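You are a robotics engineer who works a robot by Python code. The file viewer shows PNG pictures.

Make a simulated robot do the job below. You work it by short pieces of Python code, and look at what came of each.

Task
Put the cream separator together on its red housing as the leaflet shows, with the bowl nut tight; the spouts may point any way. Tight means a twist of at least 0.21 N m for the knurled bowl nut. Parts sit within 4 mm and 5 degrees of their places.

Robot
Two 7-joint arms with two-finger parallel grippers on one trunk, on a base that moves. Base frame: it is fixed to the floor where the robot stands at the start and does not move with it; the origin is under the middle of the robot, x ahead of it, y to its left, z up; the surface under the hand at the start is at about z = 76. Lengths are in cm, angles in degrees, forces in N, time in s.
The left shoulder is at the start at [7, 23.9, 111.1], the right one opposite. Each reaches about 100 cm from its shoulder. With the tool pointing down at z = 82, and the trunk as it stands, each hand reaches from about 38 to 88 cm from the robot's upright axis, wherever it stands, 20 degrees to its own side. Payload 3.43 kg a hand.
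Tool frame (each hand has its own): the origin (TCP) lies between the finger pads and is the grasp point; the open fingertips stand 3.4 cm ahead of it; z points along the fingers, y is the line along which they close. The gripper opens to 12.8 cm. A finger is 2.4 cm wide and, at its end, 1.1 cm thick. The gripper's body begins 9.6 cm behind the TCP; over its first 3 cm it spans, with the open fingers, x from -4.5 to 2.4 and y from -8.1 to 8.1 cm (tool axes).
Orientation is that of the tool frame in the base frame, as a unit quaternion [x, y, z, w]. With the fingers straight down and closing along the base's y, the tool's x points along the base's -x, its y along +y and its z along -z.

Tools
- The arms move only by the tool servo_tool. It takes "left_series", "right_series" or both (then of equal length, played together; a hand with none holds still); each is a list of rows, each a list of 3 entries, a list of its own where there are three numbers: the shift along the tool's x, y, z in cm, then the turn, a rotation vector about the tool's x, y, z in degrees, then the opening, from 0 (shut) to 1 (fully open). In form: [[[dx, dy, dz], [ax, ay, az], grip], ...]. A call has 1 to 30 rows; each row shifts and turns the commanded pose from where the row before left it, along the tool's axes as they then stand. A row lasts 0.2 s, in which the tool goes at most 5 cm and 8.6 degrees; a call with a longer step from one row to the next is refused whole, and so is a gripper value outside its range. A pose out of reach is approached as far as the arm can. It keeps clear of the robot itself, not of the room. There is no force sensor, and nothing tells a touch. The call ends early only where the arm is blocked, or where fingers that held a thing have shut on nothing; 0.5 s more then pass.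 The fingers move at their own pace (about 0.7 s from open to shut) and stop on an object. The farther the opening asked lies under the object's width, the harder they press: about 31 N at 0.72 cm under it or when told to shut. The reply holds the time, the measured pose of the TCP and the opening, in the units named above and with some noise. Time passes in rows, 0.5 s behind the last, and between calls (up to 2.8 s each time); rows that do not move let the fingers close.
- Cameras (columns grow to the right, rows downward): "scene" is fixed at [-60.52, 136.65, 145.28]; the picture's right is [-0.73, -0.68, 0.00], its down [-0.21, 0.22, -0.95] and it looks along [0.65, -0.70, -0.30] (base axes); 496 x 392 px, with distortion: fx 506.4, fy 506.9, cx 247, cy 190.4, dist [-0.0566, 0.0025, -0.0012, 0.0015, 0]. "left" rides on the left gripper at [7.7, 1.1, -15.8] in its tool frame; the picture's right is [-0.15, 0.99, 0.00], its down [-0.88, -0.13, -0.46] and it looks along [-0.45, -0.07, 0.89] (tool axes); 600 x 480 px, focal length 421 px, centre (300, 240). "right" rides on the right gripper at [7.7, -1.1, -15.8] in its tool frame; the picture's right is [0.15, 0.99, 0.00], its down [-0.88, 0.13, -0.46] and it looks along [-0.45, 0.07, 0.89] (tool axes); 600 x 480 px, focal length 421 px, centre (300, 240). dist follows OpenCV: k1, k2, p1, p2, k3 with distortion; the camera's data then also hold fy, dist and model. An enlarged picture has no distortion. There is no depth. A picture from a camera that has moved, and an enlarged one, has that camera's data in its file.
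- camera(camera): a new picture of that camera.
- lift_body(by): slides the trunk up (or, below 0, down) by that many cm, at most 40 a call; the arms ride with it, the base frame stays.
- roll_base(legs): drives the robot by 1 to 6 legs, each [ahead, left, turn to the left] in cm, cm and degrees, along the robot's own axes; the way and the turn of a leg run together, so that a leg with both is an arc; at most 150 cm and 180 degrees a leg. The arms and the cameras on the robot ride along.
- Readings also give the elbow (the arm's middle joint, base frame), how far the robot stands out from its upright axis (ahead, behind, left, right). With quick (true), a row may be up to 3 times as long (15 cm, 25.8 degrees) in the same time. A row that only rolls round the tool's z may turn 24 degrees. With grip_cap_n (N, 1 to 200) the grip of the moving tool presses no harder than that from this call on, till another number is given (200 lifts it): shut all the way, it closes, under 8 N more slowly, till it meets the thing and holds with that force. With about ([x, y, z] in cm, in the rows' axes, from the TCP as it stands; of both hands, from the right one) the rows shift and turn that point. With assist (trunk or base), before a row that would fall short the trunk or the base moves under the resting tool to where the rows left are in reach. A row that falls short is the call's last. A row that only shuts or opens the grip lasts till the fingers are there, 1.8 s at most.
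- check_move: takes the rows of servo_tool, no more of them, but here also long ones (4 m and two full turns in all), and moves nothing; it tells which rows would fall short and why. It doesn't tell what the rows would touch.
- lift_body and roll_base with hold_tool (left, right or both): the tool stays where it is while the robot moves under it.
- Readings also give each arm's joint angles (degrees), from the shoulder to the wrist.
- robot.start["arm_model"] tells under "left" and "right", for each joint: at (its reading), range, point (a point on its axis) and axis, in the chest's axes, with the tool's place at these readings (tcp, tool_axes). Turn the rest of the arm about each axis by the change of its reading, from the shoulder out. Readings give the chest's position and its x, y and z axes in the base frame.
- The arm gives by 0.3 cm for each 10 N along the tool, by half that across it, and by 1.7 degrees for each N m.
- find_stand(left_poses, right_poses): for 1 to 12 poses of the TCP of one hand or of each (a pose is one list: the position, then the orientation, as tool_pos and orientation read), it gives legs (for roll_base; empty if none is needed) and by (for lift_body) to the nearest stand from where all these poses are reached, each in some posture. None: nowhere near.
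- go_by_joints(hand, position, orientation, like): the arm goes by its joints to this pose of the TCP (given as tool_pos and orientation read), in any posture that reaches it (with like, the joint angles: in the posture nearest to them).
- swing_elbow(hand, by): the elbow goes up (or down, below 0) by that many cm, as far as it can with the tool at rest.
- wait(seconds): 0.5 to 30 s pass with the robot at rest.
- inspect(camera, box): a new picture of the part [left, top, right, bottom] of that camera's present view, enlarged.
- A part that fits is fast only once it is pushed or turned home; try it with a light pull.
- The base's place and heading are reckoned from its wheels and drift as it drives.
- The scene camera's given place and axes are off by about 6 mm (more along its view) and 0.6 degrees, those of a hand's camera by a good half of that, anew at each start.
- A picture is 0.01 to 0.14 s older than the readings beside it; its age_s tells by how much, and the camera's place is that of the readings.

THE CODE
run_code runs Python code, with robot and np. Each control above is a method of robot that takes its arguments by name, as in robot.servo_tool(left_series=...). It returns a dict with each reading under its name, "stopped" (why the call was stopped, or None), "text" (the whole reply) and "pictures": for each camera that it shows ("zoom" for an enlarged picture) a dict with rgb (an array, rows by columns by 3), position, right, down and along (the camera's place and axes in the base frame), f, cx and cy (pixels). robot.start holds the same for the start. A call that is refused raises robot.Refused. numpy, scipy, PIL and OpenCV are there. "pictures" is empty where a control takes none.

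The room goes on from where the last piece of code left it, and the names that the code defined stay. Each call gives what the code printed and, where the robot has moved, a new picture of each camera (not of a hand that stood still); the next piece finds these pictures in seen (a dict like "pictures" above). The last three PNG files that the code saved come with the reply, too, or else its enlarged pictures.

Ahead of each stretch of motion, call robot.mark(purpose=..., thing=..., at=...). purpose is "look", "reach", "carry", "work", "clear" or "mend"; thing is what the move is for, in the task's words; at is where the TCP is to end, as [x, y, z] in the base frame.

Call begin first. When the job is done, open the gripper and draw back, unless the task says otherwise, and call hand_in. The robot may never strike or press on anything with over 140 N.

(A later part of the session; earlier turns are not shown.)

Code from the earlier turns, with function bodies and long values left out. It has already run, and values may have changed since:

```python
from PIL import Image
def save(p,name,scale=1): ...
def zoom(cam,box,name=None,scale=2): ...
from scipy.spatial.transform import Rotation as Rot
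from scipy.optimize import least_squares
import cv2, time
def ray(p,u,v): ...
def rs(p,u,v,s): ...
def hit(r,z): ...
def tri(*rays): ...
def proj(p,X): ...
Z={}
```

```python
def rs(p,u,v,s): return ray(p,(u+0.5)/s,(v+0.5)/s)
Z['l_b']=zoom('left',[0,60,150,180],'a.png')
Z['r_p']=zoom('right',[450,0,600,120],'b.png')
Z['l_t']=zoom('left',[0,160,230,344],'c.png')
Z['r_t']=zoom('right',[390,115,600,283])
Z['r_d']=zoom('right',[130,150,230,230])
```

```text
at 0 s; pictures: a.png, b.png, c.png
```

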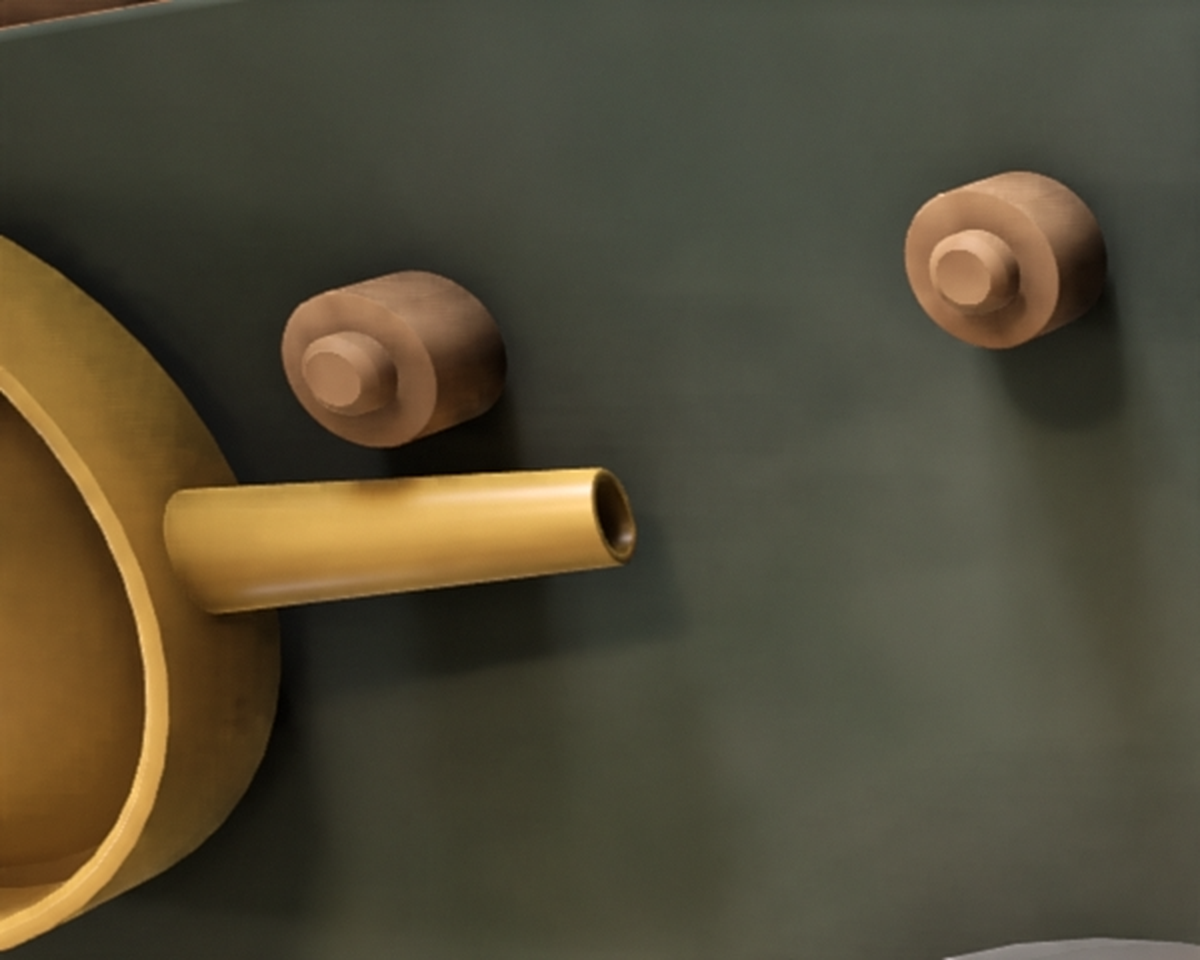

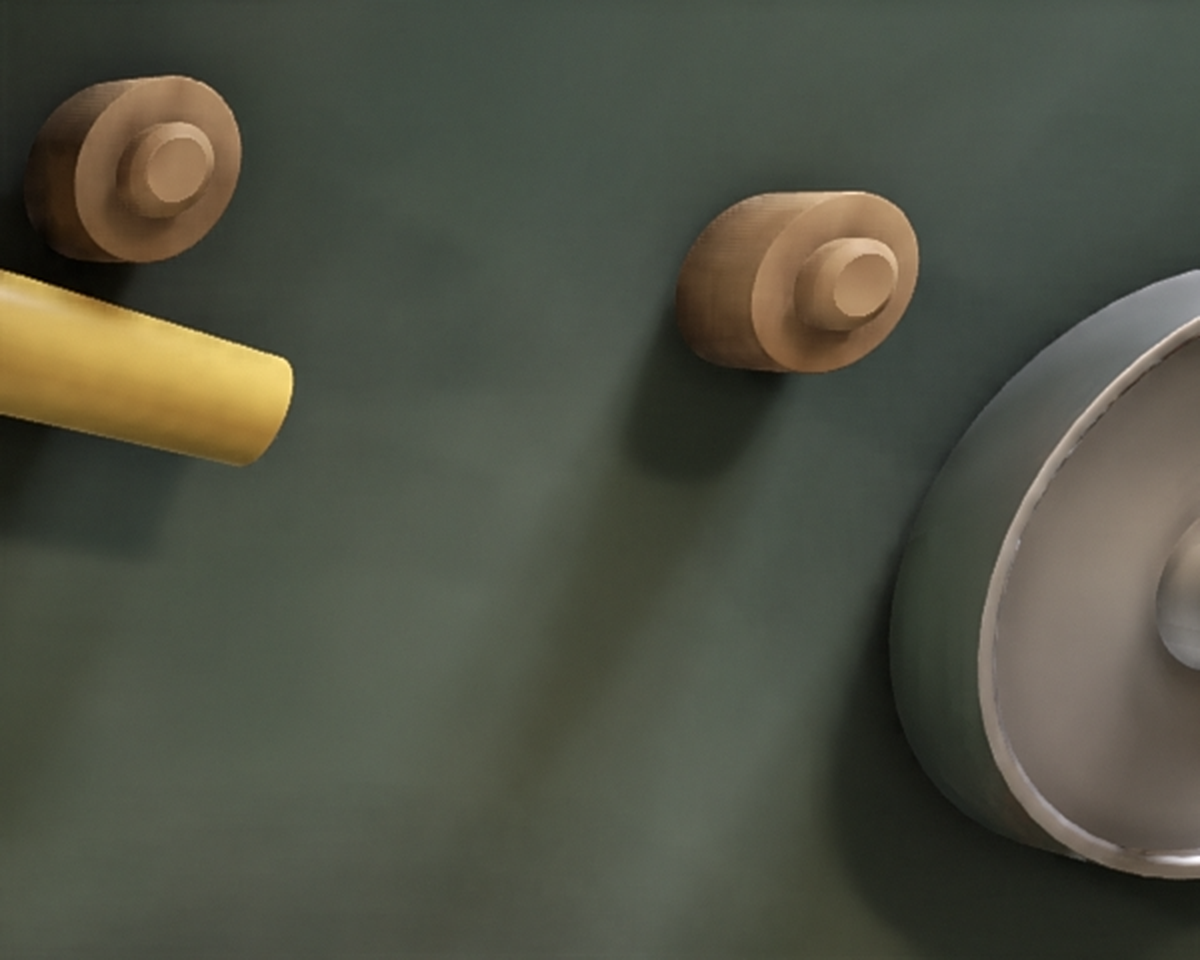

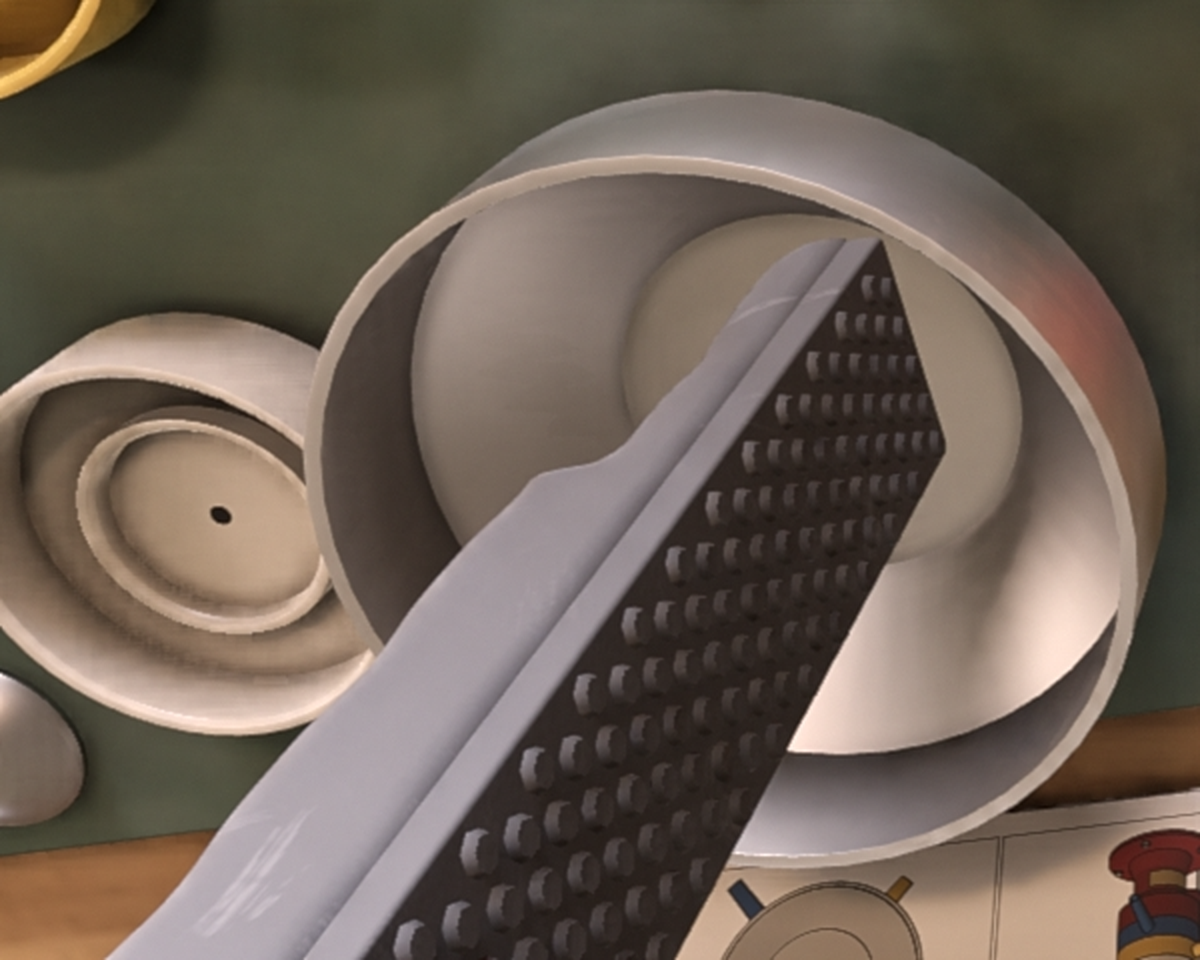

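```python
obs={'stub':[('s_h',608,235),('l_h',573,569)],'spindle':[('s_a',877,388),('l_a',459,298)],'nut':[('s_a',180,502),('l_a',812,857)],'float':[('s_a',360,543),('l_a',772,675)],
'peg1':[('s_b',272,784),('l_a',210,193),('l_b',964,277),('r_p',863,285)],'peg2':[('s_b',525,674),('r_y',1014,141),('l_b',334,379),('r_p',177,170)],'yellow':[('s_b',694,535),('r_y',442,166)],'blue':[('s_b',838,200),('r_b',391,668)],'disc':[('s_b',246,258),('r_c',252,610)],'bolt':[('s_h',597,760),('l_h',665,143)],'bolt2':[('s_h',887,636),('l_h',215,210)],'chole':[('l_t',221,515),('r_c',821,372)]}
for n in ['peg1','peg2','chole']:
    print(n,tri(*[rs(Z[k],u,v,2) for k,u,v in obs[n] if k[0]!='s']))
def adj(p,d):
    q=dict(p);M=np.stack([p['right'],p['down'],p['along']],1)
    U,_,Vt=np.linalg.svd(M);M=U@Vt
    q['position']=np.array(p['position'])+M@d[:3]
    M=M@Rot.from_rotvec(np.radians(d[3:6])).as_matrix()
    q['right'],q['down'],q['along']=M.T
    return q
names=list(obs)
X0=np.array([tri(*[rs(Z[k],u,v,2.4 if k[0]=='s' else 2) for k,u,v in obs[n]])[0] for n in names])
def res(x):
    C={'s':x[:6],'l':x[6:12],'r':x[12:18]};X=x[18:].reshape(-1,3);o=[]
    for n,P in zip(names,X):
        for k,u,v in obs[n]:
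            s=2.4 if k[0]=='s' else 2
            o+=list((proj(adj(Z[k],C[k[0]]),P)[0]-np.array([u+.5,v+.5])/s)/1.0)
    P=dict(zip(names,X))
    o+=[(P['peg1'][2]-P['peg2'][2])/.02,(P['bolt'][2]-P['bolt2'][2])/.02]
    o+=list(x[:6]/[.5,.5,1,.4,.4,.4])+list(x[6:12]/[.25,.25,.4,.25,.25,.25])+list(x[12:18]/[.25,.25,.4,.25,.25,.25])
    return o
s=least_squares(res,np.r_[np.zeros(18),X0.ravel()])
print(s.x[:18].reshape(3,6),s.cost)
CAL={'s':s.x[:6],'l':s.x[6:12],'r':s.x[12:18]}
for n,P in zip(names,s.x[18:].reshape(-1,3)):print(n,P)
A=lambda k:adj(Z[k],CAL[k[0]])
zd=s.x[18:].reshape(-1,3)[names.index('disc')][2]
print('disc far',hit(rs(A('s_b'),570,170,2.4),zd),'disc near',hit(rs(A('s_c'),524,568,2.4),zd))
for zz in [79,80,81]:print('hood',hit(rs(A('s_c'),778,304,2.4),zz))
q=[0,1,0,0]
print(robot.find_stand(left_poses=[[54,48,100]+q,[68,-14.5,80]+q,[65,-26,80]+q,[38,-26,82]+q,[39,-16,80]+q,[43.6,23.5,84]+q,[54,48,116]+q])['text'])
```

```text
peg1 (array([40.759, 16.485, 78.984]), [0.08677663369399652, 0.11281575943397719, 0.19703110368640536])
peg2 (array([40.684,  6.887, 78.98 ]), [0.10854194604106915, 0.20907686052211166, 0.10054364777351348])
chole (array([60.647, -2.555, 77.697]), [0.0746954902016958, 0.07469549020168852])
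[[-0.143 -0.103 -0.484  0.468 -0.054 -0.003]
 [-0.13  -0.032 -0.196  0.016  0.007  0.008]
 [ 0.069  0.033  0.293  0.022  0.137  0.069]] 3.0142616569883622
stub [53.903 47.793 87.417]
spindle [43.37  24.011 85.156]
nut [63.047 28.124 78.022]
float [56.382 28.273 78.876]
peg1 [40.703 16.438 79.269]
peg2 [40.721  6.918 79.271]
yellow [42.394 -2.046 79.934]
blue [ 54.417 -24.607  80.742]
disc [ 67.496 -13.853  78.639]
bolt [49.6   52.156 77.125]
bolt2 [49.611 43.471 77.129]
chole [60.457 -2.452 78.116]
disc far [ 65.726 -26.694  78.639] disc near [ 41.359 -17.574  78.639]
hood [ 46.557 -35.234  79.   ]
hood [ 44.945 -32.644  80.   ]
hood [ 43.333 -30.054  81.   ]
legs: [[0.0, -7.5, 0.0], [0.0, 0.0, -30.0]]
by: 10.0
at 0 s; pictures: scene
```

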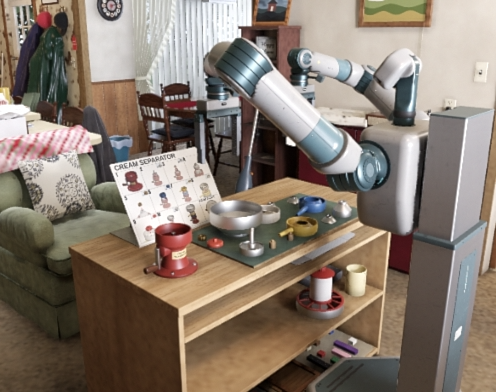

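```python
def Rdown(yaw): return Rot.from_euler('z',yaw,degrees=True)*Rot.from_quat([0,1,0,0])
def pose(p,yaw=0): return [float(a) for a in p]+[float(a) for a in Rdown(yaw).as_quat()]
pts=[[54,48,92],[54,48,116],[67.5,-14,81],[65.7,-26.7,81],[65.7,-26.7,100],[41,-27,82],[41,-27,100],[41.4,-17.6,81],[43.4,24,84],[63,28,80]]
for sh in [10,15,20,25,30]:
    r=robot.find_stand(left_poses=[pose([p[0],p[1]+sh,p[2]]) for p in pts]);print('A',sh,r['legs'],r['by'])
for sh in [20,25,30,35]:
    r=robot.find_stand(right_poses=[pose([p[0],p[1]-sh,p[2]]) for p in pts[:8]]);print('B',sh,r['legs'],r['by'])
Z['s_all']=zoom('scene',[0,0,496,392],'a.png',2)
Z['l_all']=robot.start['pictures']['left'];Z['r_all']=robot.start['pictures']['right']
print('table edge',hit(ray(A('l_all'),0,47),76),hit(ray(A('l_all'),280,0),76))
print('leaflet',hit(ray(A('l_all'),391,292),76.2),hit(ray(A('r_all'),369,275),76.2))
zoom('left',[0,0,250,100],'b.png',1.5)
```

```text
A 10 [[0.0, 0.0, -30.0]] 10.0
A 15 [[0.0, 0.0, -15.0]] 10.0
A 20 [[0.0, 0.0, -15.0]] 10.0
A 25 [[0.0, 7.5, 0.0], [0.0, 0.0, -15.0]] 10.0
A 30 [[0.0, 15.0, 0.0], [0.0, 0.0, -15.0]] 10.0
B 20 [[0.0, 0.0, 30.0]] 10.0
B 25 [[0.0, 0.0, 30.0]] 0.0
B 30 [[0.0, 0.0, 30.0]] 0.0
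B 35 [[0.0, -7.5, 0.0], [0.0, 0.0, 30.0]] 0.0
table edge [33.817  2.964 76.   ] [33.903 36.014 76.   ]
leaflet [74.664 46.283 76.2  ] [74.767  3.919 76.2  ]
at 0 s; pictures: scene, a.png, b.png
```

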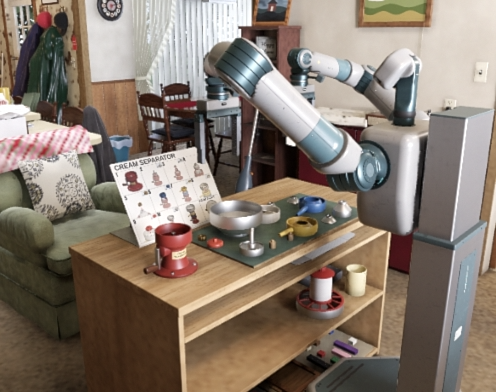

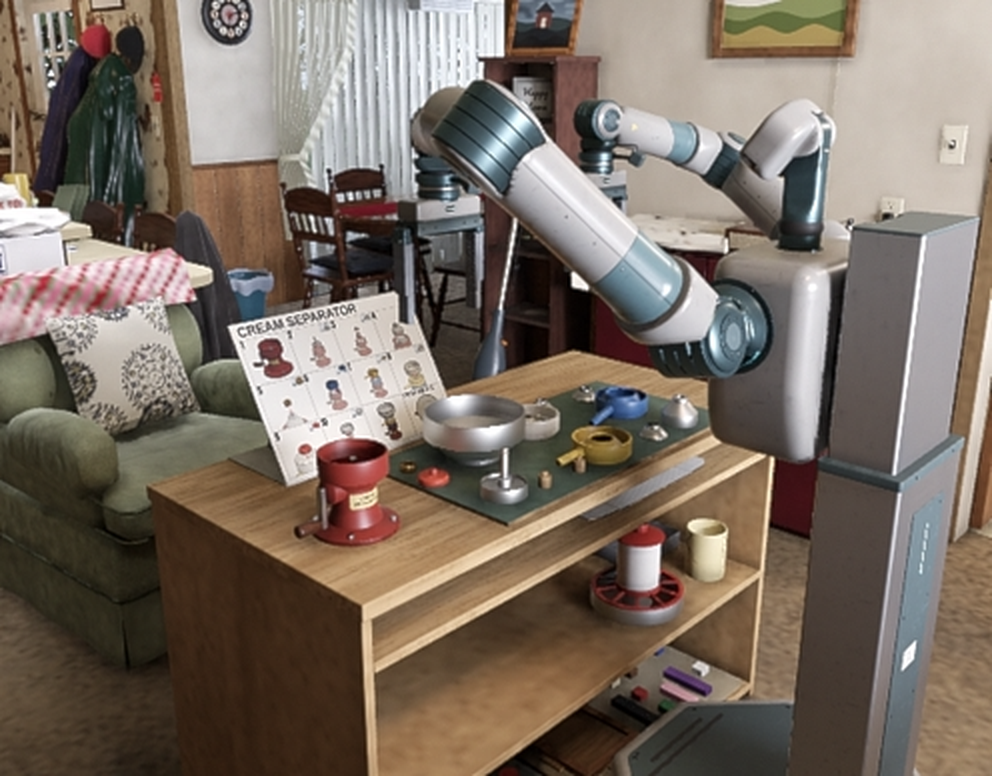

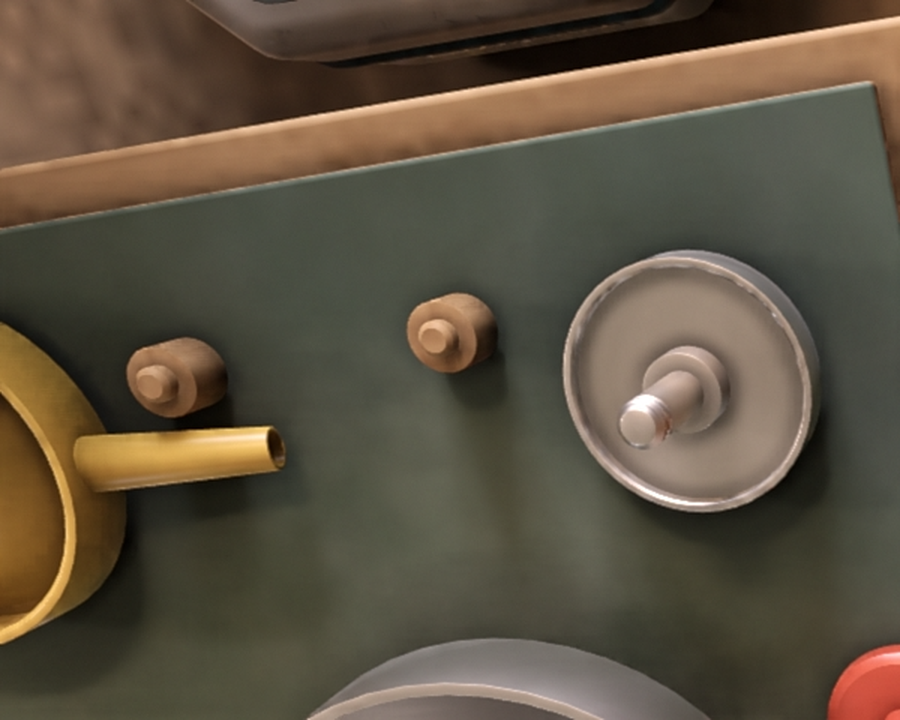

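```python
t0=time.time()
for sh in [10,15,20,25,30]:
    out=[]
    for p in pts:
        r=robot.find_stand(left_poses=[pose([p[0],p[1]+sh,p[2]])]);out.append('ok' if not r['legs'] and not r['by'] else str((r['legs'],r['by'])))
    print(sh,out)
print(time.time()-t0)
for zz in [15,25]:print([hit(ray(A('l_all'),u,v),zz) for u,v in [(53,0),(76,16),(95,18),(190,5)]])
def cm_to(p,yaw=0,p0=[44.48,36.65,113.69]):
    d=Rdown(0).inv().apply(np.array(p)-p0)
    return robot.check_move(left_series=[[list(map(float,d)),[0,0,-yaw],1]])
r=cm_to([65.7,-6.7,81]);print(r['text']);print(r.keys())
```

```text
10 ['ok', '([], 10.0)', '([[0.0, 0.0, -15.0]], 0.0)', '([[0.0, -7.5, 0.0], [0.0, 0.0, -15.0]], 0.0)', '([[0.0, 0.0, -30.0]], 0.0)', 'ok', '([], 10.0)', 'ok', 'ok', 'ok']
15 ['ok', '([], 20.0)', '([[0.0, 0.0, -15.0]], 0.0)', '([[0.0, -7.5, 0.0], [0.0, 0.0, -15.0]], 0.0)', '([[0.0, -7.5, 0.0], [0.0, 0.0, -15.0]], 0.0)', 'ok', 'ok', 'ok', 'ok', 'ok']
20 ['([[0.0, 7.5, 0.0]], 0.0)', '([[0.0, 7.5, 0.0]], 20.0)', '([[0.0, -7.5, 0.0]], 0.0)', '([[0.0, 0.0, -15.0]], 0.0)', '([[0.0, 0.0, -15.0]], 0.0)', 'ok', 'ok', 'ok', 'ok', 'ok']
25 ['([[0.0, 15.0, 0.0]], 0.0)', '([[0.0, 15.0, 0.0]], 10.0)', 'ok', '([[0.0, -7.5, 0.0]], 0.0)', '([[0.0, 0.0, -15.0]], 0.0)', 'ok', 'ok', 'ok', 'ok', '([[0.0, 7.5, 0.0]], 0.0)']
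30 ['([[0.0, 15.0, 0.0]], 0.0)', '([[0.0, 15.0, 0.0]], 20.0)', 'ok', '([[0.0, -7.5, 0.0]], 0.0)', '([[0.0, -7.5, 0.0]], 0.0)', 'ok', 'ok', 'ok', 'ok', '([[0.0, 15.0, 0.0]], 0.0)']
10.725402116775513
[array([ 22.858, -19.355,  15.   ]), array([ 26.856, -15.25 ,  15.   ]), array([ 27.935, -10.877,  15.   ]), array([28.631, 12.533, 15.   ])]
[array([ 24.062, -14.375,  25.   ]), array([ 27.711, -10.628,  25.   ]), array([28.696, -6.636, 25.   ]), array([29.332, 14.737, 25.   ])]
left hand would fall short: row 1 (row 1: joint 1, 2 at its end (1 is at the shoulder); short by 28.1 cm and 0.0 degrees; another posture of the arm reaches the last pose; with assist the robot looks for a place from which the rows are in reach)
dict_keys(['stopped', 'text', 'left hand would fall short', 'pictures'])
at 0 s; pictures: scene
```

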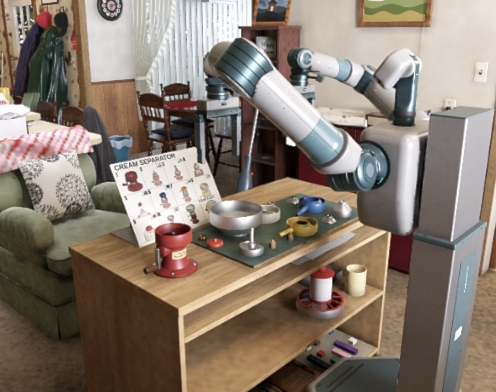

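```python
AM=robot.start['arm_model']
def fk(side,q):
    m=AM[side];R=np.eye(3);t=np.zeros(3);P=[]
    for i in range(7):
        a=np.array(m['axis'][i]);a=a/np.linalg.norm(a);p=np.array(m['point'][i])
        P.append(R@p+t)
        Ri=Rot.from_rotvec(a*np.radians(q[i]-m['at'][i])).as_matrix()
        t=t+R@(p-Ri@p);R=R@Ri
    return R@np.array(m['tcp'])+t,R@np.array(m['tool_axes']).T,np.array(P)
def ik(side,p,Rt,q0,w=0.002,qc=None):
    rg=np.array(AM[side]['range']);qc=q0 if qc is None else qc
    def f(q):
        t,R,_=fk(side,q)
        return np.r_[t-p,np.degrees(Rot.from_matrix(R@Rt.as_matrix().T).as_rotvec())*.5,w*(q-qc)]
    s=least_squares(f,np.clip(q0,rg[:,0]+1,rg[:,1]-1),bounds=(rg[:,0],rg[:,1]))
    return s.x,np.linalg.norm(s.fun[:6])
ch=np.array(robot.start['chest position'])
print(fk('left',np.zeros(7)));print(fk('right',np.zeros(7)))
rng=np.random.default_rng(0)
rg=np.array(AM['left']['range'])
for p in [[54,68,95],[65.7,-6.7,81],[41,-7,82]]:
    print(p)
    for i in range(14):
        q,e=ik('left',np.array(p)-ch,Rdown(0),rng.uniform(rg[:,0],rg[:,1]),qc=rg.mean(1))
        if e<.3: print('  ',q.round(0),(fk('left',q)[2][3]+ch).round(0))
for p in [[43.4,24,88],[43.4,44,88],[54,68,95],[54,63,95],[54,48,95],[63,28,80],[63,48,80],[41,-7,82],[41,3,82],[60,17,82]]:
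    print(p,cm_to(p)['text'])
```

```text
(array([   6.98 ,   23.942, -100.017]), array([[-1.   ,  0.   ,  0.004],
       [ 0.   ,  1.   ,  0.001],
       [-0.004,  0.001, -1.   ]]), array([[  6.63 ,  16.23 ,   0.07 ],
       [  6.629,  23.85 ,   0.08 ],
       [  6.675,  23.865, -12.772],
       [ 10.037,  23.895, -42.745],
       [  6.81 ,  23.9  , -53.524],
       [  6.892,  23.924, -76.416],
       [  6.91 ,  23.922, -81.916]]))
(array([   6.975,  -23.958, -100.08 ]), array([[-1.   , -0.   ,  0.004],
       [-0.   ,  1.   ,  0.001],
       [-0.004,  0.001, -1.   ]]), array([[  6.63 , -16.43 ,   0.04 ],
       [  6.636, -24.04 ,   0.03 ],
       [  6.672, -24.034, -12.825],
       [ 10.042, -24.017, -42.803],
       [  6.821, -24.004, -53.588],
       [  6.894, -23.989, -76.48 ],
       [  6.917, -23.976, -81.98 ]]))
[54, 68, 95]
   [  80.   15.   63.   75.  -71. -115.  -83.] [ 47.  38. 105.]
   [  80.   15.   63.   75.  -71. -115.  -83.] [ 47.  38. 105.]
   [-41. 147. -29.  75.  -3.  54. 139.] [ 32.  49. 136.]
   [  61.   69.  -34.   75.   71. -115.   -3.] [ 23.  63. 105.]
   [-38. 115.  22.  75. 114. -78.  -5.] [ 21.  62. 124.]
   [103.  10.  96.  75.  75.  86.  96.] [ 47.  35. 120.]
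   [  61.   69.  -34.   75.   71. -115.   -3.] [ 23.  63. 105.]
[65.7, -6.7, 81]
   [  61.   -6.  -48.   70.   43. -115.   53.] [45. 17. 93.]
   [  61.   -6.  -48.   70.   43. -115.   53.] [45. 17. 93.]
   [  90.    2. -101.   70.  -86.   80. -113.] [ 50.  23. 110.]
   [  61.   -6.  -48.   70.   43. -115.   53.] [45. 17. 93.]
[41, -7, 82]
   [  63.    4.  -72.  117.   71. -115.  104.] [46. 24. 92.]
   [  63.    4.  -72.  117.   71. -115.  104.] [46. 24. 92.]
   [  63.    4.  -72.  117.   71. -115.  104.] [46. 24. 92.]
   [  92.    6. -101.  117.  -93.   80.  -69.] [ 50.  25. 112.]
   [  92.    6. -101.  117.  -93.   80.  -69.] [ 50.  25. 112.]
[43.4, 24, 88] every row is in reach
[43.4, 44, 88] every row is in reach
[54, 68, 95] every row is in reach
[54, 63, 95] every row is in reach
[54, 48, 95] every row is in reach
[63, 28, 80] every row is in reach
[63, 48, 80] every row is in reach
[41, -7, 82] left hand would fall short: row 1 (row 1: joint 1, 2 at its end (1 is at the shoulder); short by 22.9 cm and 0.0 degrees; another posture of the arm reaches the last pose; with assist the robot looks for a place from which the rows are in reach)
[41, 3, 82] left hand would fall short: row 1 (row 1: joint 1, 2 at its end (1 is at the shoulder); short by 13.4 cm and 0.0 degrees; another posture of the arm reaches the last pose; with assist the robot looks for a place from which the rows are in reach)
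[60, 17, 82] left hand would fall short: row 1 (row 1: joint 1, 2 at its end (1 is at the shoulder); short by 5.0 cm and 0.0 degrees; another posture of the arm reaches the last pose; with assist the robot looks for a place from which the rows are in reach)
at 0 s; pictures: scene
```

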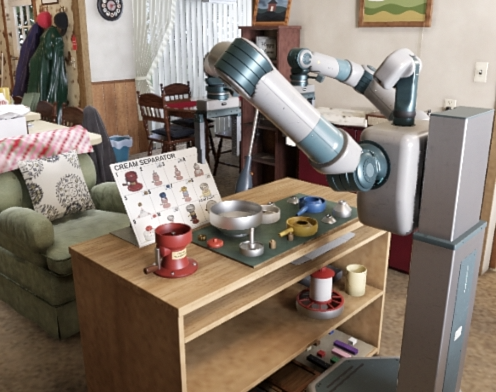

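```python
def cm_path(side,ps,p0,y0=0):
    rows=[];p0=np.array(p0,float)
    for p,yaw in ps:
        d=Rdown(y0).inv().apply(np.array(p)-p0);rows.append([list(map(float,d)),[0,0,-(yaw-y0)],1]);p0=np.array(p,float);y0=yaw
    return robot.check_move(**{side+'_series':rows})['text']
R0=robot.start['right_tool_pos']
for sh in [24,28,32]:
    print('shift',sh)
    for p,yaw in [([54,48,91],30),([54,48,112],30),([63,28,80],0),([65.7,-26.7,80],0),([41,-27,82],0),([43.4,24,84],0),([42.4,-2,80],0)]:
        print('  ',p,cm_path('right',[([p[0],p[1]-sh,p[2]],yaw)],R0)[:150], ik('right',np.array([p[0],p[1]-sh,p[2]])-ch,Rdown(yaw),np.array([105,20,-90,90,-80,90,-100.]))[0].round(0))
```

```text
shift 24
   [54, 48, 91] every row is in reach [  96.  -16.  -93.   68.  -83.   88. -126.]
   [54, 48, 112] every row is in reach [ 113.  -19.  -82.   53.  -72.  103. -134.]
   [63, 28, 80] every row is in reach [  88.    8.  -99.   80.  -90.   80. -108.]
   [65.7, -26.7, 80] every row is in reach [  88.   56. -100.   75.  -88.   79. -162.]
   [41, -27, 82] every row is in reach [  93.   88. -102.  121.  -95.   82. -147.]
   [43.4, 24, 84] every row is in reach [ 91.  17. -98. 122. -92.  83. -75.]
   [42.4, -2, 80] every row is in reach [  89.   57. -103.  135. -101.   80. -101.]
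shift 28
   [54, 48, 91] every row is in reach [  96.  -10.  -93.   76.  -83.   88. -124.]
   [54, 48, 112] every row is in reach [ 112.  -13.  -82.   63.  -72.  103. -131.]
   [63, 28, 80] every row is in reach [  88.   13. -100.   84.  -90.   80. -109.]
   [65.7, -26.7, 80] every row is in reach [  88.   57.  -99.   69.  -87.   79. -168.]
   [41, -27, 82] every row is in reach [  93.   91. -102.  116.  -94.   82. -154.]
   [43.4, 24, 84] every row is in reach [ 91.  22. -98. 125. -93.  83. -77.]
   [42.4, -2, 80] every row is in reach [  89.   63. -104.  134. -100.   80. -108.]
shift 32
   [54, 48, 91] every row is in reach [  96.   -4.  -93.   83.  -83.   87. -123.]
   [54, 48, 112] every row is in reach [ 112.   -7.  -81.   71.  -71.  102. -129.]
   [63, 28, 80] every row is in reach [  89.   18. -100.   88.  -91.   80. -110.]
   [65.7, -26.7, 80] right hand would fall short: row 1 (row 1: joint 7 at its end (1 is at the shoulder); short by 1.0 cm and 0.0 degrees; another posture of the arm reac [  85.   59.  -94.   66.  -90.   81. -172.]
   [41, -27, 82] every row is in reach [  93.   92. -102.  111.  -93.   82. -161.]
   [43.4, 24, 84] every row is in reach [ 91.  28. -98. 129. -93.  83. -80.]
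   [42.4, -2, 80] every row is in reach [  90.   68. -104.  133. -100.   80. -115.]
at 0 s; pictures: scene
```

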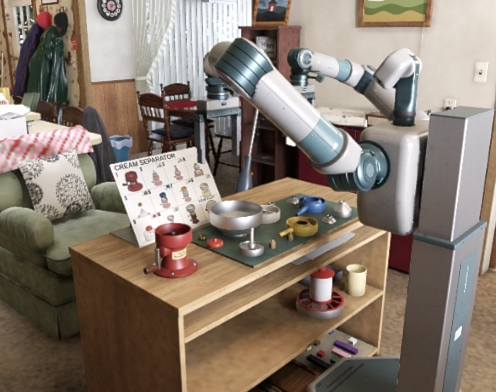

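```python
def rz(p,c,u,v,s):
    o,d=rs(p,u,v,s);n=np.r_[np.array(c[:2])-o[:2],0];n/=np.linalg.norm(n)
    X=o+d*((np.r_[c[:2],0]-o)@n)/(d@n);t=np.array([n[1],-n[0],0])
    return np.array([(X-np.r_[c[:2],0])@t,X[2]]).round(2)
def show(n,k,c,pts,s=2.4): print(n,*[(l,tuple(map(float,rz(A(k),c,u,v,s)))) for l,u,v in pts])
show('base','s_a',[43.37,24.01],[('rimL',704,640),('rimR',1048,640),('botL',706,728),('botR',1046,730),('colL',823,607),('colR',930,607),('colbL',823,662),('spL',846,402),('spR',908,402),('thr',846,440),('top',877,388)])
show('nut','s_a',[63.05,28.12],[('tL',119,502),('tR',241,502),('bL',120,558),('hL',150,503),('hR',208,503)])
show('float','s_a',[56.38,28.27],[('kL',333,543),('kR',388,543),('kb',334,583),('L',246,598),('R',476,598),('bL',247,630)])
show('housing','s_h',[53.9,47.8],[('L',360,203),('R',851,178),('bL',369,358),('stL',580,236),('stR',636,236),('footL',332,725),('footR',936,700)])
show('disc','s_c',[41.36,-17.57],[('hubL',461,571),('hubR',588,571),('hubbL',461,590),('L',381,658),('R',661,662),('holeL',488,567),('holeR',560,567)])
show('hood','s_c',[41.7,-27.4],[('nL',698,304),('nR',858,305),('nb',697,346),('shL',601,443),('shR',941,452),('bL',597,540),('bR',936,550),('holeL',743,304),('holeR',815,304)])
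show('blue','s_b',[54.42,-24.6],[('L',640,214),('R',1036,222),('bL',638,318),('bR',1031,325),('iL',724,198),('iR',952,202),('hL',736,200),('hR',940,202)])
show('yellow','s_b',[42.39,-2.05],[('L',471,520),('R',918,530),('bL',470,638),('bR',913,645),('iL',599,533),('iR',790,537),('hL',611,535),('hR',777,537)])
show('chamber','s_b',[60.46,-2.45],[('R',380,352),('bR',376,470)])
c=hit(ray(A('r_all'),479,193),77.2);print(c)
show('tank','s_a',c,[('L',285,125),('R',1035,120),('bL',291,295),('bR',1031,292),('fL',447,440),('f2',475,465)])
Z['r_f1']=zoom('right',[95,145,195,225],'a.png');Z['r_f2']=zoom('right',[400,190,500,270],'b.png')
Z['s_a2']=zoom('scene',[225,220,275,260],'c.png',2.4)
```

```text
base ('rimL', (-4.01, 78.83)) ('rimR', (4.02, 78.86)) ('botL', (-3.98, 76.6)) ('botR', (4.0, 76.58)) ('colL', (-1.23, 79.68)) ('colR', (1.26, 79.69)) ('colbL', (-1.23, 78.29)) ('spL', (-0.7, 84.81)) ('spR', (0.73, 84.81)) ('thr', (-0.7, 83.86)) ('top', (0.01, 85.16))
nut ('tL', (-1.51, 78.08)) ('tR', (1.5, 77.96)) ('bL', (-1.53, 76.58)) ('hL', (-0.74, 78.02)) ('hR', (0.69, 77.97))
float ('kL', (-0.65, 78.89)) ('kR', (0.67, 78.86)) ('kb', (-0.65, 77.85)) ('L', (-2.78, 77.52)) ('R', (2.78, 77.36)) ('bL', (-2.77, 76.68))
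housing ('L', (-5.59, 88.56)) ('R', (5.62, 88.49)) ('bL', (-5.59, 84.72)) ('stL', (-0.64, 87.44)) ('stR', (0.63, 87.36)) ('footL', (-6.94, 75.49)) ('footR', (7.2, 75.07))
disc ('hubL', (-1.3, 78.49)) ('hubR', (1.33, 78.66)) ('hubbL', (-1.28, 78.07)) ('L', (-2.88, 76.44)) ('R', (2.94, 76.72)) ('holeL', (-0.75, 78.62)) ('holeR', (0.75, 78.71))
hood ('nL', (-1.69, 81.91)) ('nR', (1.72, 82.11)) ('nb', (-1.66, 80.95)) ('shL', (-3.61, 78.58)) ('shR', (3.67, 78.87)) ('bL', (-3.58, 76.33)) ('bR', (3.7, 76.61)) ('holeL', (-0.73, 81.97)) ('holeR', (0.8, 82.07))
blue ('L', (-5.64, 80.07)) ('R', (5.59, 80.33)) ('bL', (-5.6, 76.92)) ('bR', (5.59, 77.23)) ('iL', (-3.26, 80.66)) ('iR', (3.2, 80.83)) ('hL', (-2.92, 80.62)) ('hR', (2.86, 80.81))
yellow ('L', (-5.67, 80.1)) ('R', (5.59, 80.32)) ('bL', (-5.62, 76.88)) ('bR', (5.59, 77.2)) ('iL', (-2.42, 79.88)) ('iR', (2.39, 79.99)) ('hL', (-2.11, 79.84)) ('hR', (2.07, 79.97))
chamber ('R', (5.7, 80.47)) ('bR', (5.65, 77.08))
[59.718 15.154 77.2  ]
tank ('L', (-9.03, 85.49)) ('R', (10.06, 85.44)) ('bL', (-8.98, 80.87)) ('bR', (10.0, 80.77)) ('fL', (-5.05, 76.84)) ('f2', (-4.34, 76.14))
at 0 s; pictures: a.png, b.png, c.png
```

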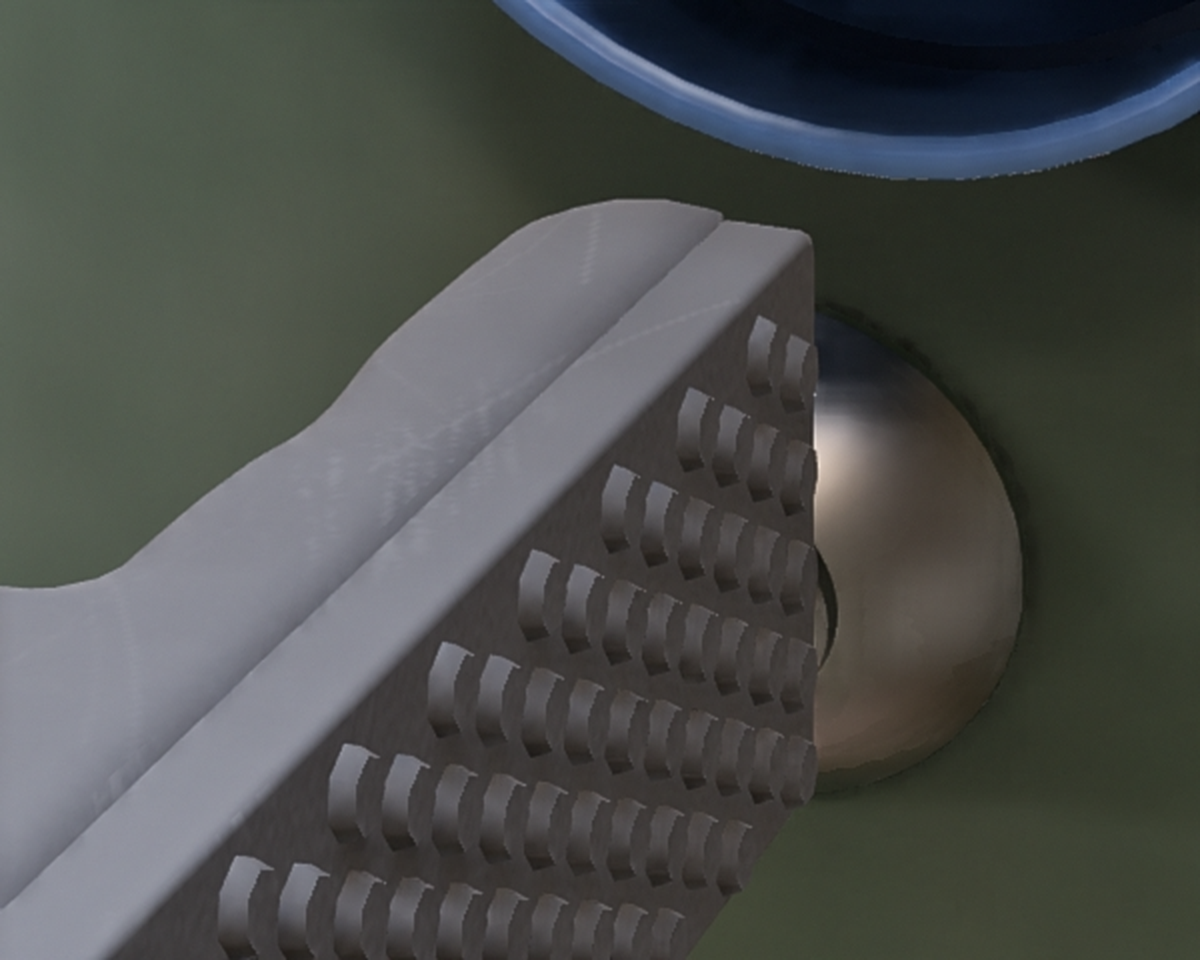

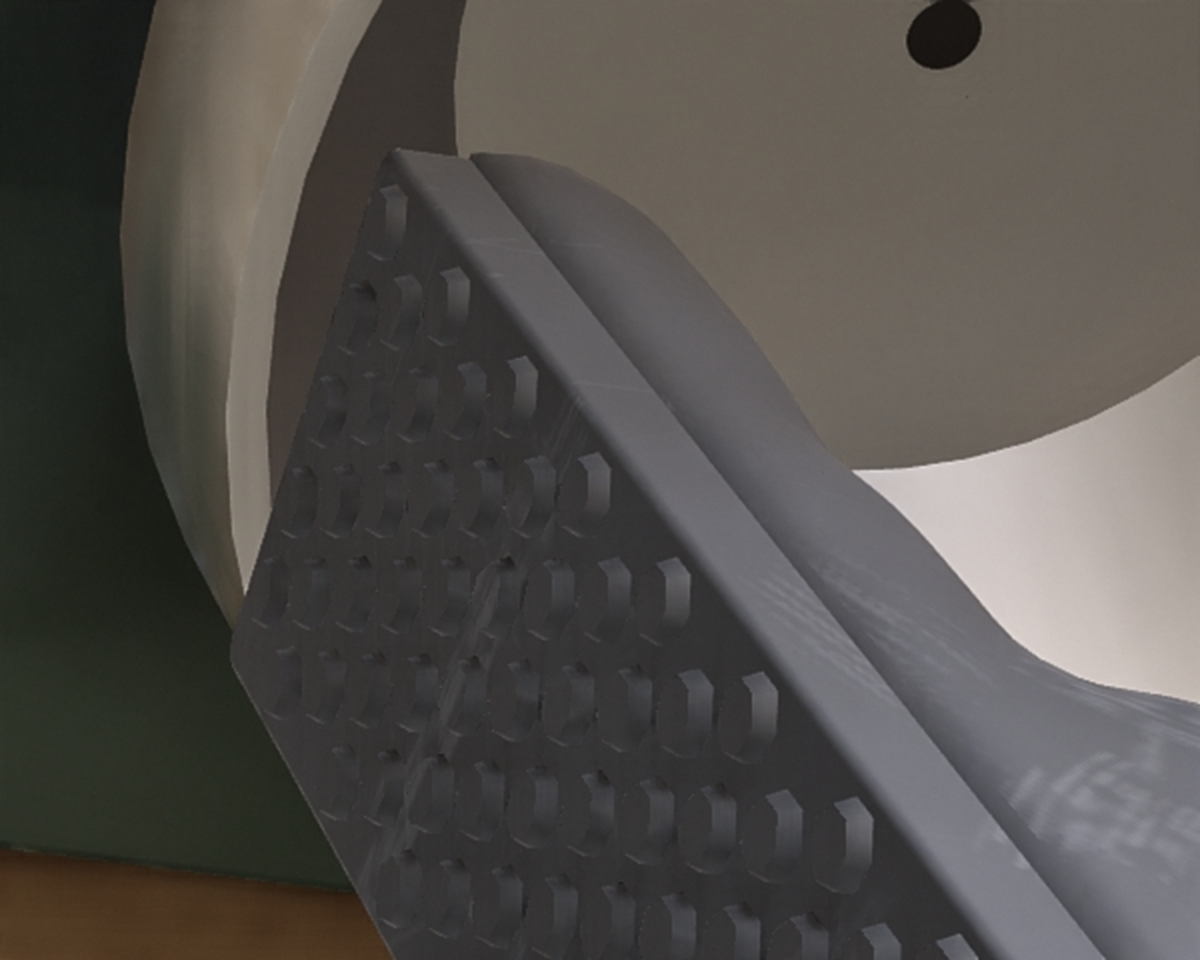

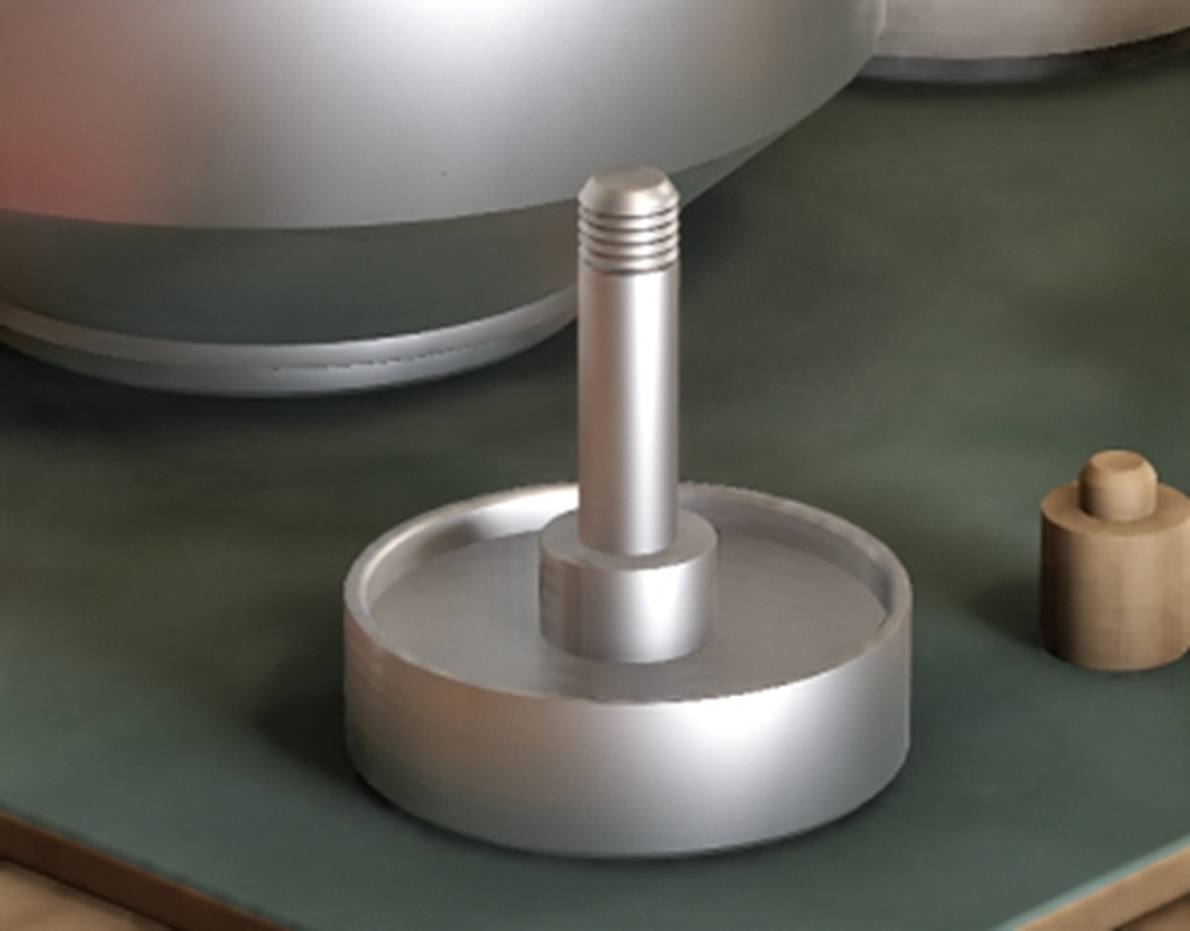

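```python
robot.mark(purpose='reach',thing='bowl base',at=[43.4,24.0,85.0])
r=robot.roll_base(legs=[[-0.15,28,0]])
print(r['text'])
```

```text
t: 2.4
left_tool_pos: [44.57, 65.08, 113.59]
left_orientation: [0.002, 1.0, -0.001, -0.001]
left_width: 12.78
left_joint angles: [-12.5, 130.5, 29.9, 115.1, 130.9, -83.9, 38.3]
left_elbow: [15.88, 83.93, 138.65]
right_tool_pos: [51.13, 18.7, 113.74]
right_orientation: [0.003, 1.0, -0.002, -0.001]
right_width: 12.79
right_joint angles: [115.7, 28.3, -82.4, 103.3, -62.9, 103.1, -100.2]
right_elbow: [41.87, -12.81, 128.47]
trunk travel left (down, up): [-59.1, 34.9]
robot x, y, heading: [0.05, 28.69, -0.2]
stands out: [55.8, 29.9, 64.5, 48.1]
chest position: [0.26, 28.93, 110.99]
chest axes: [[1.0, -0.0048, -0.0032], [0.0048, 1.0, -0.0016], [0.0032, 0.0016, 1.0]]
at 2 s; pictures: scene, right, left
```

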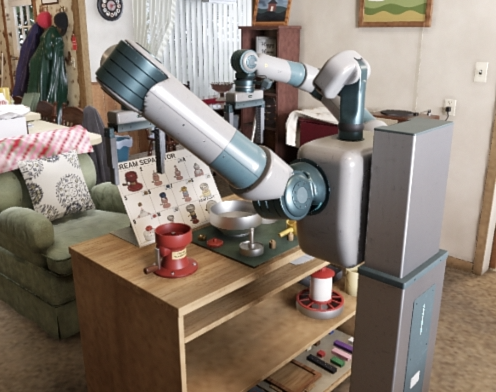

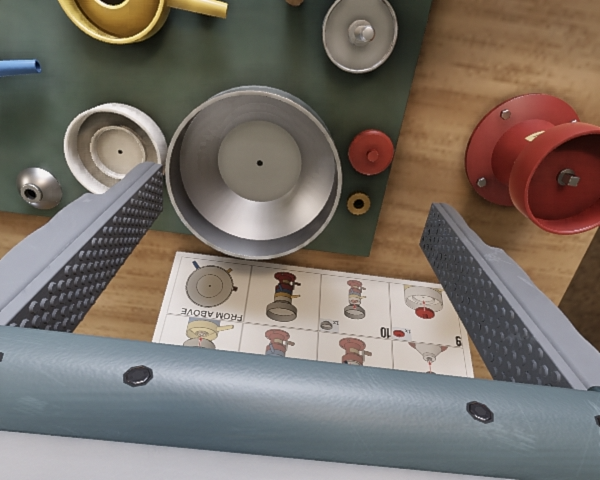

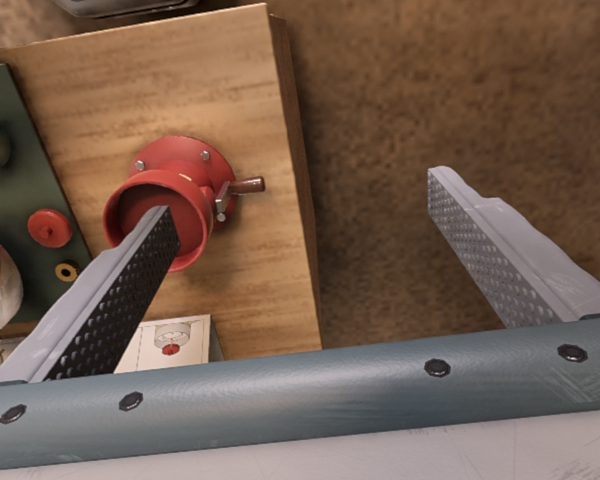

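```python
from scipy.ndimage import map_coordinates, gaussian_filter
ST={k:v for k,v in r.items() if k!='pictures'}
PIC=dict(seen)
ro,ti=np.radians(8.4),np.radians(27.1)
def nomcam(side):
    s=1 if side=='right' else -1
    rt=np.array([s*np.sin(ro),np.cos(ro),0]);h=np.array([-np.cos(ro),s*np.sin(ro),0])
    al=h*np.sin(ti)+np.array([0,0,np.cos(ti)]);dn=np.cross(al,rt)
    return np.array([7.7,-1.14*s,-15.8]),np.stack([rt,dn,al],1)
def incam(p,side='right'):
    q=dict(p);o,M=nomcam(side);q['position']=o;q['right'],q['down'],q['along']=M.T;return q
def toolpose(p,side='right'):
    o,M=nomcam(side);R=Rot.from_matrix(np.stack([p['right'],p['down'],p['along']],1)@M.T)
    return np.array(p['position'])-R.apply(o),R
def zat(cam,X,rad,name=None,scale=2):
    p=robot.camera(camera=cam)['pictures'][cam];pa=adj(p,CAL[cam[0]])
    uv=proj(pa,X)[0];d=(np.array(X)-pa['position'])@pa['along'];H,W=p['rgb'].shape[:2]
    h=min(max(rad*p['f']/d,H/12),H/2);w=h*W/H
    u=np.clip(uv[0],w,W-w);v=np.clip(uv[1],h,H-h)
    z=zoom(cam,[int(round(u-w)),int(round(v-h)),int(round(u+w)),int(round(v+h))],name,scale);z['cam']=cam[0];z['t']=ST['t']
    return z
def C(p): return adj(p,CAL[p['cam']])
def circ(c,r,th,n=None):
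    e1,e2=np.array([1.,0,0]),np.array([0,1.,0])
    if n is not None:
        n=np.array(n)/np.linalg.norm(n);e1=e1-n*(n@e1);e1/=np.linalg.norm(e1);e2=np.cross(n,e1)
    r=np.broadcast_to(r,np.shape(th))
    return np.array(c)+(r*np.cos(th))[...,None]*e1+(r*np.sin(th))[...,None]*e2
def fitc(p,c,r,sr=0.4,dr=0.06,arcs=None,pol=0,fixr=False,pa=None):
    pa=C(p) if pa is None else pa
    im=np.sqrt(p['rgb'].astype(float)+5)
    gx=np.stack([gaussian_filter(im[...,k],1.0,order=(0,1)) for k in range(3)],-1);gy=np.stack([gaussian_filter(im[...,k],1.0,order=(1,0)) for k in range(3)],-1)
    th=np.radians(np.arange(0,360,3.)) if arcs is None else np.radians(np.concatenate([np.arange(a,b,2.) for a,b in arcs]))
    c=np.array(c,float);px=((c-pa['position'])@pa['along'])/pa['f']
    tg=proj(pa,circ(c,r,th+.01))-proj(pa,circ(c,r,th-.01));nn=np.stack([tg[:,1],-tg[:,0]],1);nn/=np.linalg.norm(nn,axis=1)[:,None]
    nn*=np.sign(((proj(pa,circ(c,r,th))-proj(pa,c))*nn).sum(1))[:,None]
    def G(uv,nn):
        co=[uv[...,1]-.5,uv[...,0]-.5]
        g=np.stack([map_coordinates(gx[...,k],co,order=1)*nn[...,0]+map_coordinates(gy[...,k],co,order=1)*nn[...,1] for k in range(3)],-1)
        return np.linalg.norm(g,axis=-1) if pol==0 else np.maximum(0,pol*g.sum(-1))
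    stp=max(1.2*px,sr/20);g=np.arange(-round(sr/stp),round(sr/stp)+1)*stp;D=np.array([[a,b,0] for a in g for b in g])
    best=(-1,)
    for rr in ([r] if fixr else r+np.linspace(-dr,dr,min(9,2*int(dr/px/1.2)+3))):
        P=circ(c,rr,th)[None]+D[:,None];sc=np.sqrt(G(proj(pa,P.reshape(-1,3)).reshape(len(D),-1,2),nn[None])).mean(1)
        i=sc.argmax()
        if sc[i]>best[0]:best=(sc[i],c+D[i],rr)
    _,c,r=best
    for w in [3,2,2]:
        uv=proj(pa,circ(c,r,th));ss=np.arange(-w,w+.01,.125)
        gg=G(uv[:,None]+nn[:,None]*ss[None,:,None],nn[:,None]);gg=gaussian_filter(gg,(0,4),mode='nearest');i=gg.argmax(1);ok=(i>0)&(i<len(ss)-1)&(gg.max(1)>.25*np.median(gg.max(1)))
        E=(uv+nn*ss[i][:,None])[ok]
        f=lambda x:((proj(pa,circ([x[0],x[1],c[2]],r if fixr else x[2],th[ok]))-E)*nn[ok]).sum(1)
        s=least_squares(f,[c[0],c[1],r],loss='cauchy',f_scale=.4);c=np.array([s.x[0],s.x[1],c[2]]);r=r if fixr else s.x[2]
    return dict(p=p,c=c,r=r,E=E,inl=float((abs(s.fun)<.8).sum()/len(th)),uv=proj(pa,c)[0],ang=r/((c-pa['position'])@pa['along']),pa=pa,good=abs(s.fun)<.8)
def draw(p,fits=(),name=None,scale=2,circs=(),pa=None):
    im=cv2.resize(np.ascontiguousarray(p['rgb']).astype(np.uint8),None,fx=scale,fy=scale,interpolation=cv2.INTER_CUBIC)
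    th=np.radians(np.arange(0,360,4.))
    for f in fits:
        for uv in proj(f['pa'],circ(f['c'],f['r'],th)):cv2.circle(im,tuple(int(a) for a in (uv*scale-.5)*16),16,(0,255,0),-1,cv2.LINE_AA,4)
    for cc in circs:
        for uv in proj(C(p) if pa is None else pa,circ(cc[0],cc[1],th,cc[2] if len(cc)>2 else None)):cv2.circle(im,tuple(int(a) for a in (uv*scale-.5)*16),16,(255,0,255),-1,cv2.LINE_AA,4)
    if name:Image.fromarray(im).save(name)
    return im
def pf(n,f):print(n,f['c'],round(f['r'],3),'inl',round(f['inl'],2));return f
FT=[(Z['r_f1'],813,231,[1.2,-6.39,3.4]),(Z['r_f1'],816,790,[-1.2,-6.39,3.4]),(Z['r_f2'],391,147,[1.2,6.39,3.4]),(Z['r_f2'],228,654,[-1.2,6.39,3.4])]
for p,u,v,X in FT:print(X,hit(rs(incam(p),u,v,2),3.4))
for p,s_ in [(robot.start['pictures']['right'],robot.start),(seen['right'],ST),(robot.camera(camera='right')['pictures']['right'],ST)]:
    t_,R_=toolpose(p);print(t_,R_.as_quat()*1000,s_['right_tool_pos'],s_['right_orientation'])
V={}
V['1base']=zat('right',[43.4,24,80],5.5,'a.png');V['1h']=zat('right',[53.9,47.8,86],9,'b.png');V['1n']=zat('right',[59,28,77],6.5,'c.png');V['1t']=zat('right',[59.7,15,82],11.5);V['1c']=zat('right',[62,-6,78],9)
V['1lh']=zat('left',[53.9,47.8,84],10);V['1ln']=zat('left',[59,28,77],7)
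```

```text
[1.2, -6.39, 3.4] [ 0.987 -6.657  3.4  ]
[-1.2, -6.39, 3.4] [-1.408 -6.646  3.4  ]
[1.2, 6.39, 3.4] [0.983 6.42  3.4  ]
[-1.2, 6.39, 3.4] [-1.384  6.401  3.4  ]
[ 51.218  -9.963 113.646] [  0.282 999.999  -1.211   0.544] [51.25, -9.84, 113.69] [0.001, 1.0, 0.0, 0.0]
[ 51.112  18.785 113.8  ] [  2.739 999.995  -1.352  -0.444] [51.13, 18.7, 113.74] [0.003, 1.0, -0.002, -0.001]
[ 51.112  18.785 113.8  ] [  2.739 999.995  -1.352  -0.444] [51.13, 18.7, 113.74] [0.003, 1.0, -0.002, -0.001]
at 2 s; pictures: a.png, b.png, c.png
```

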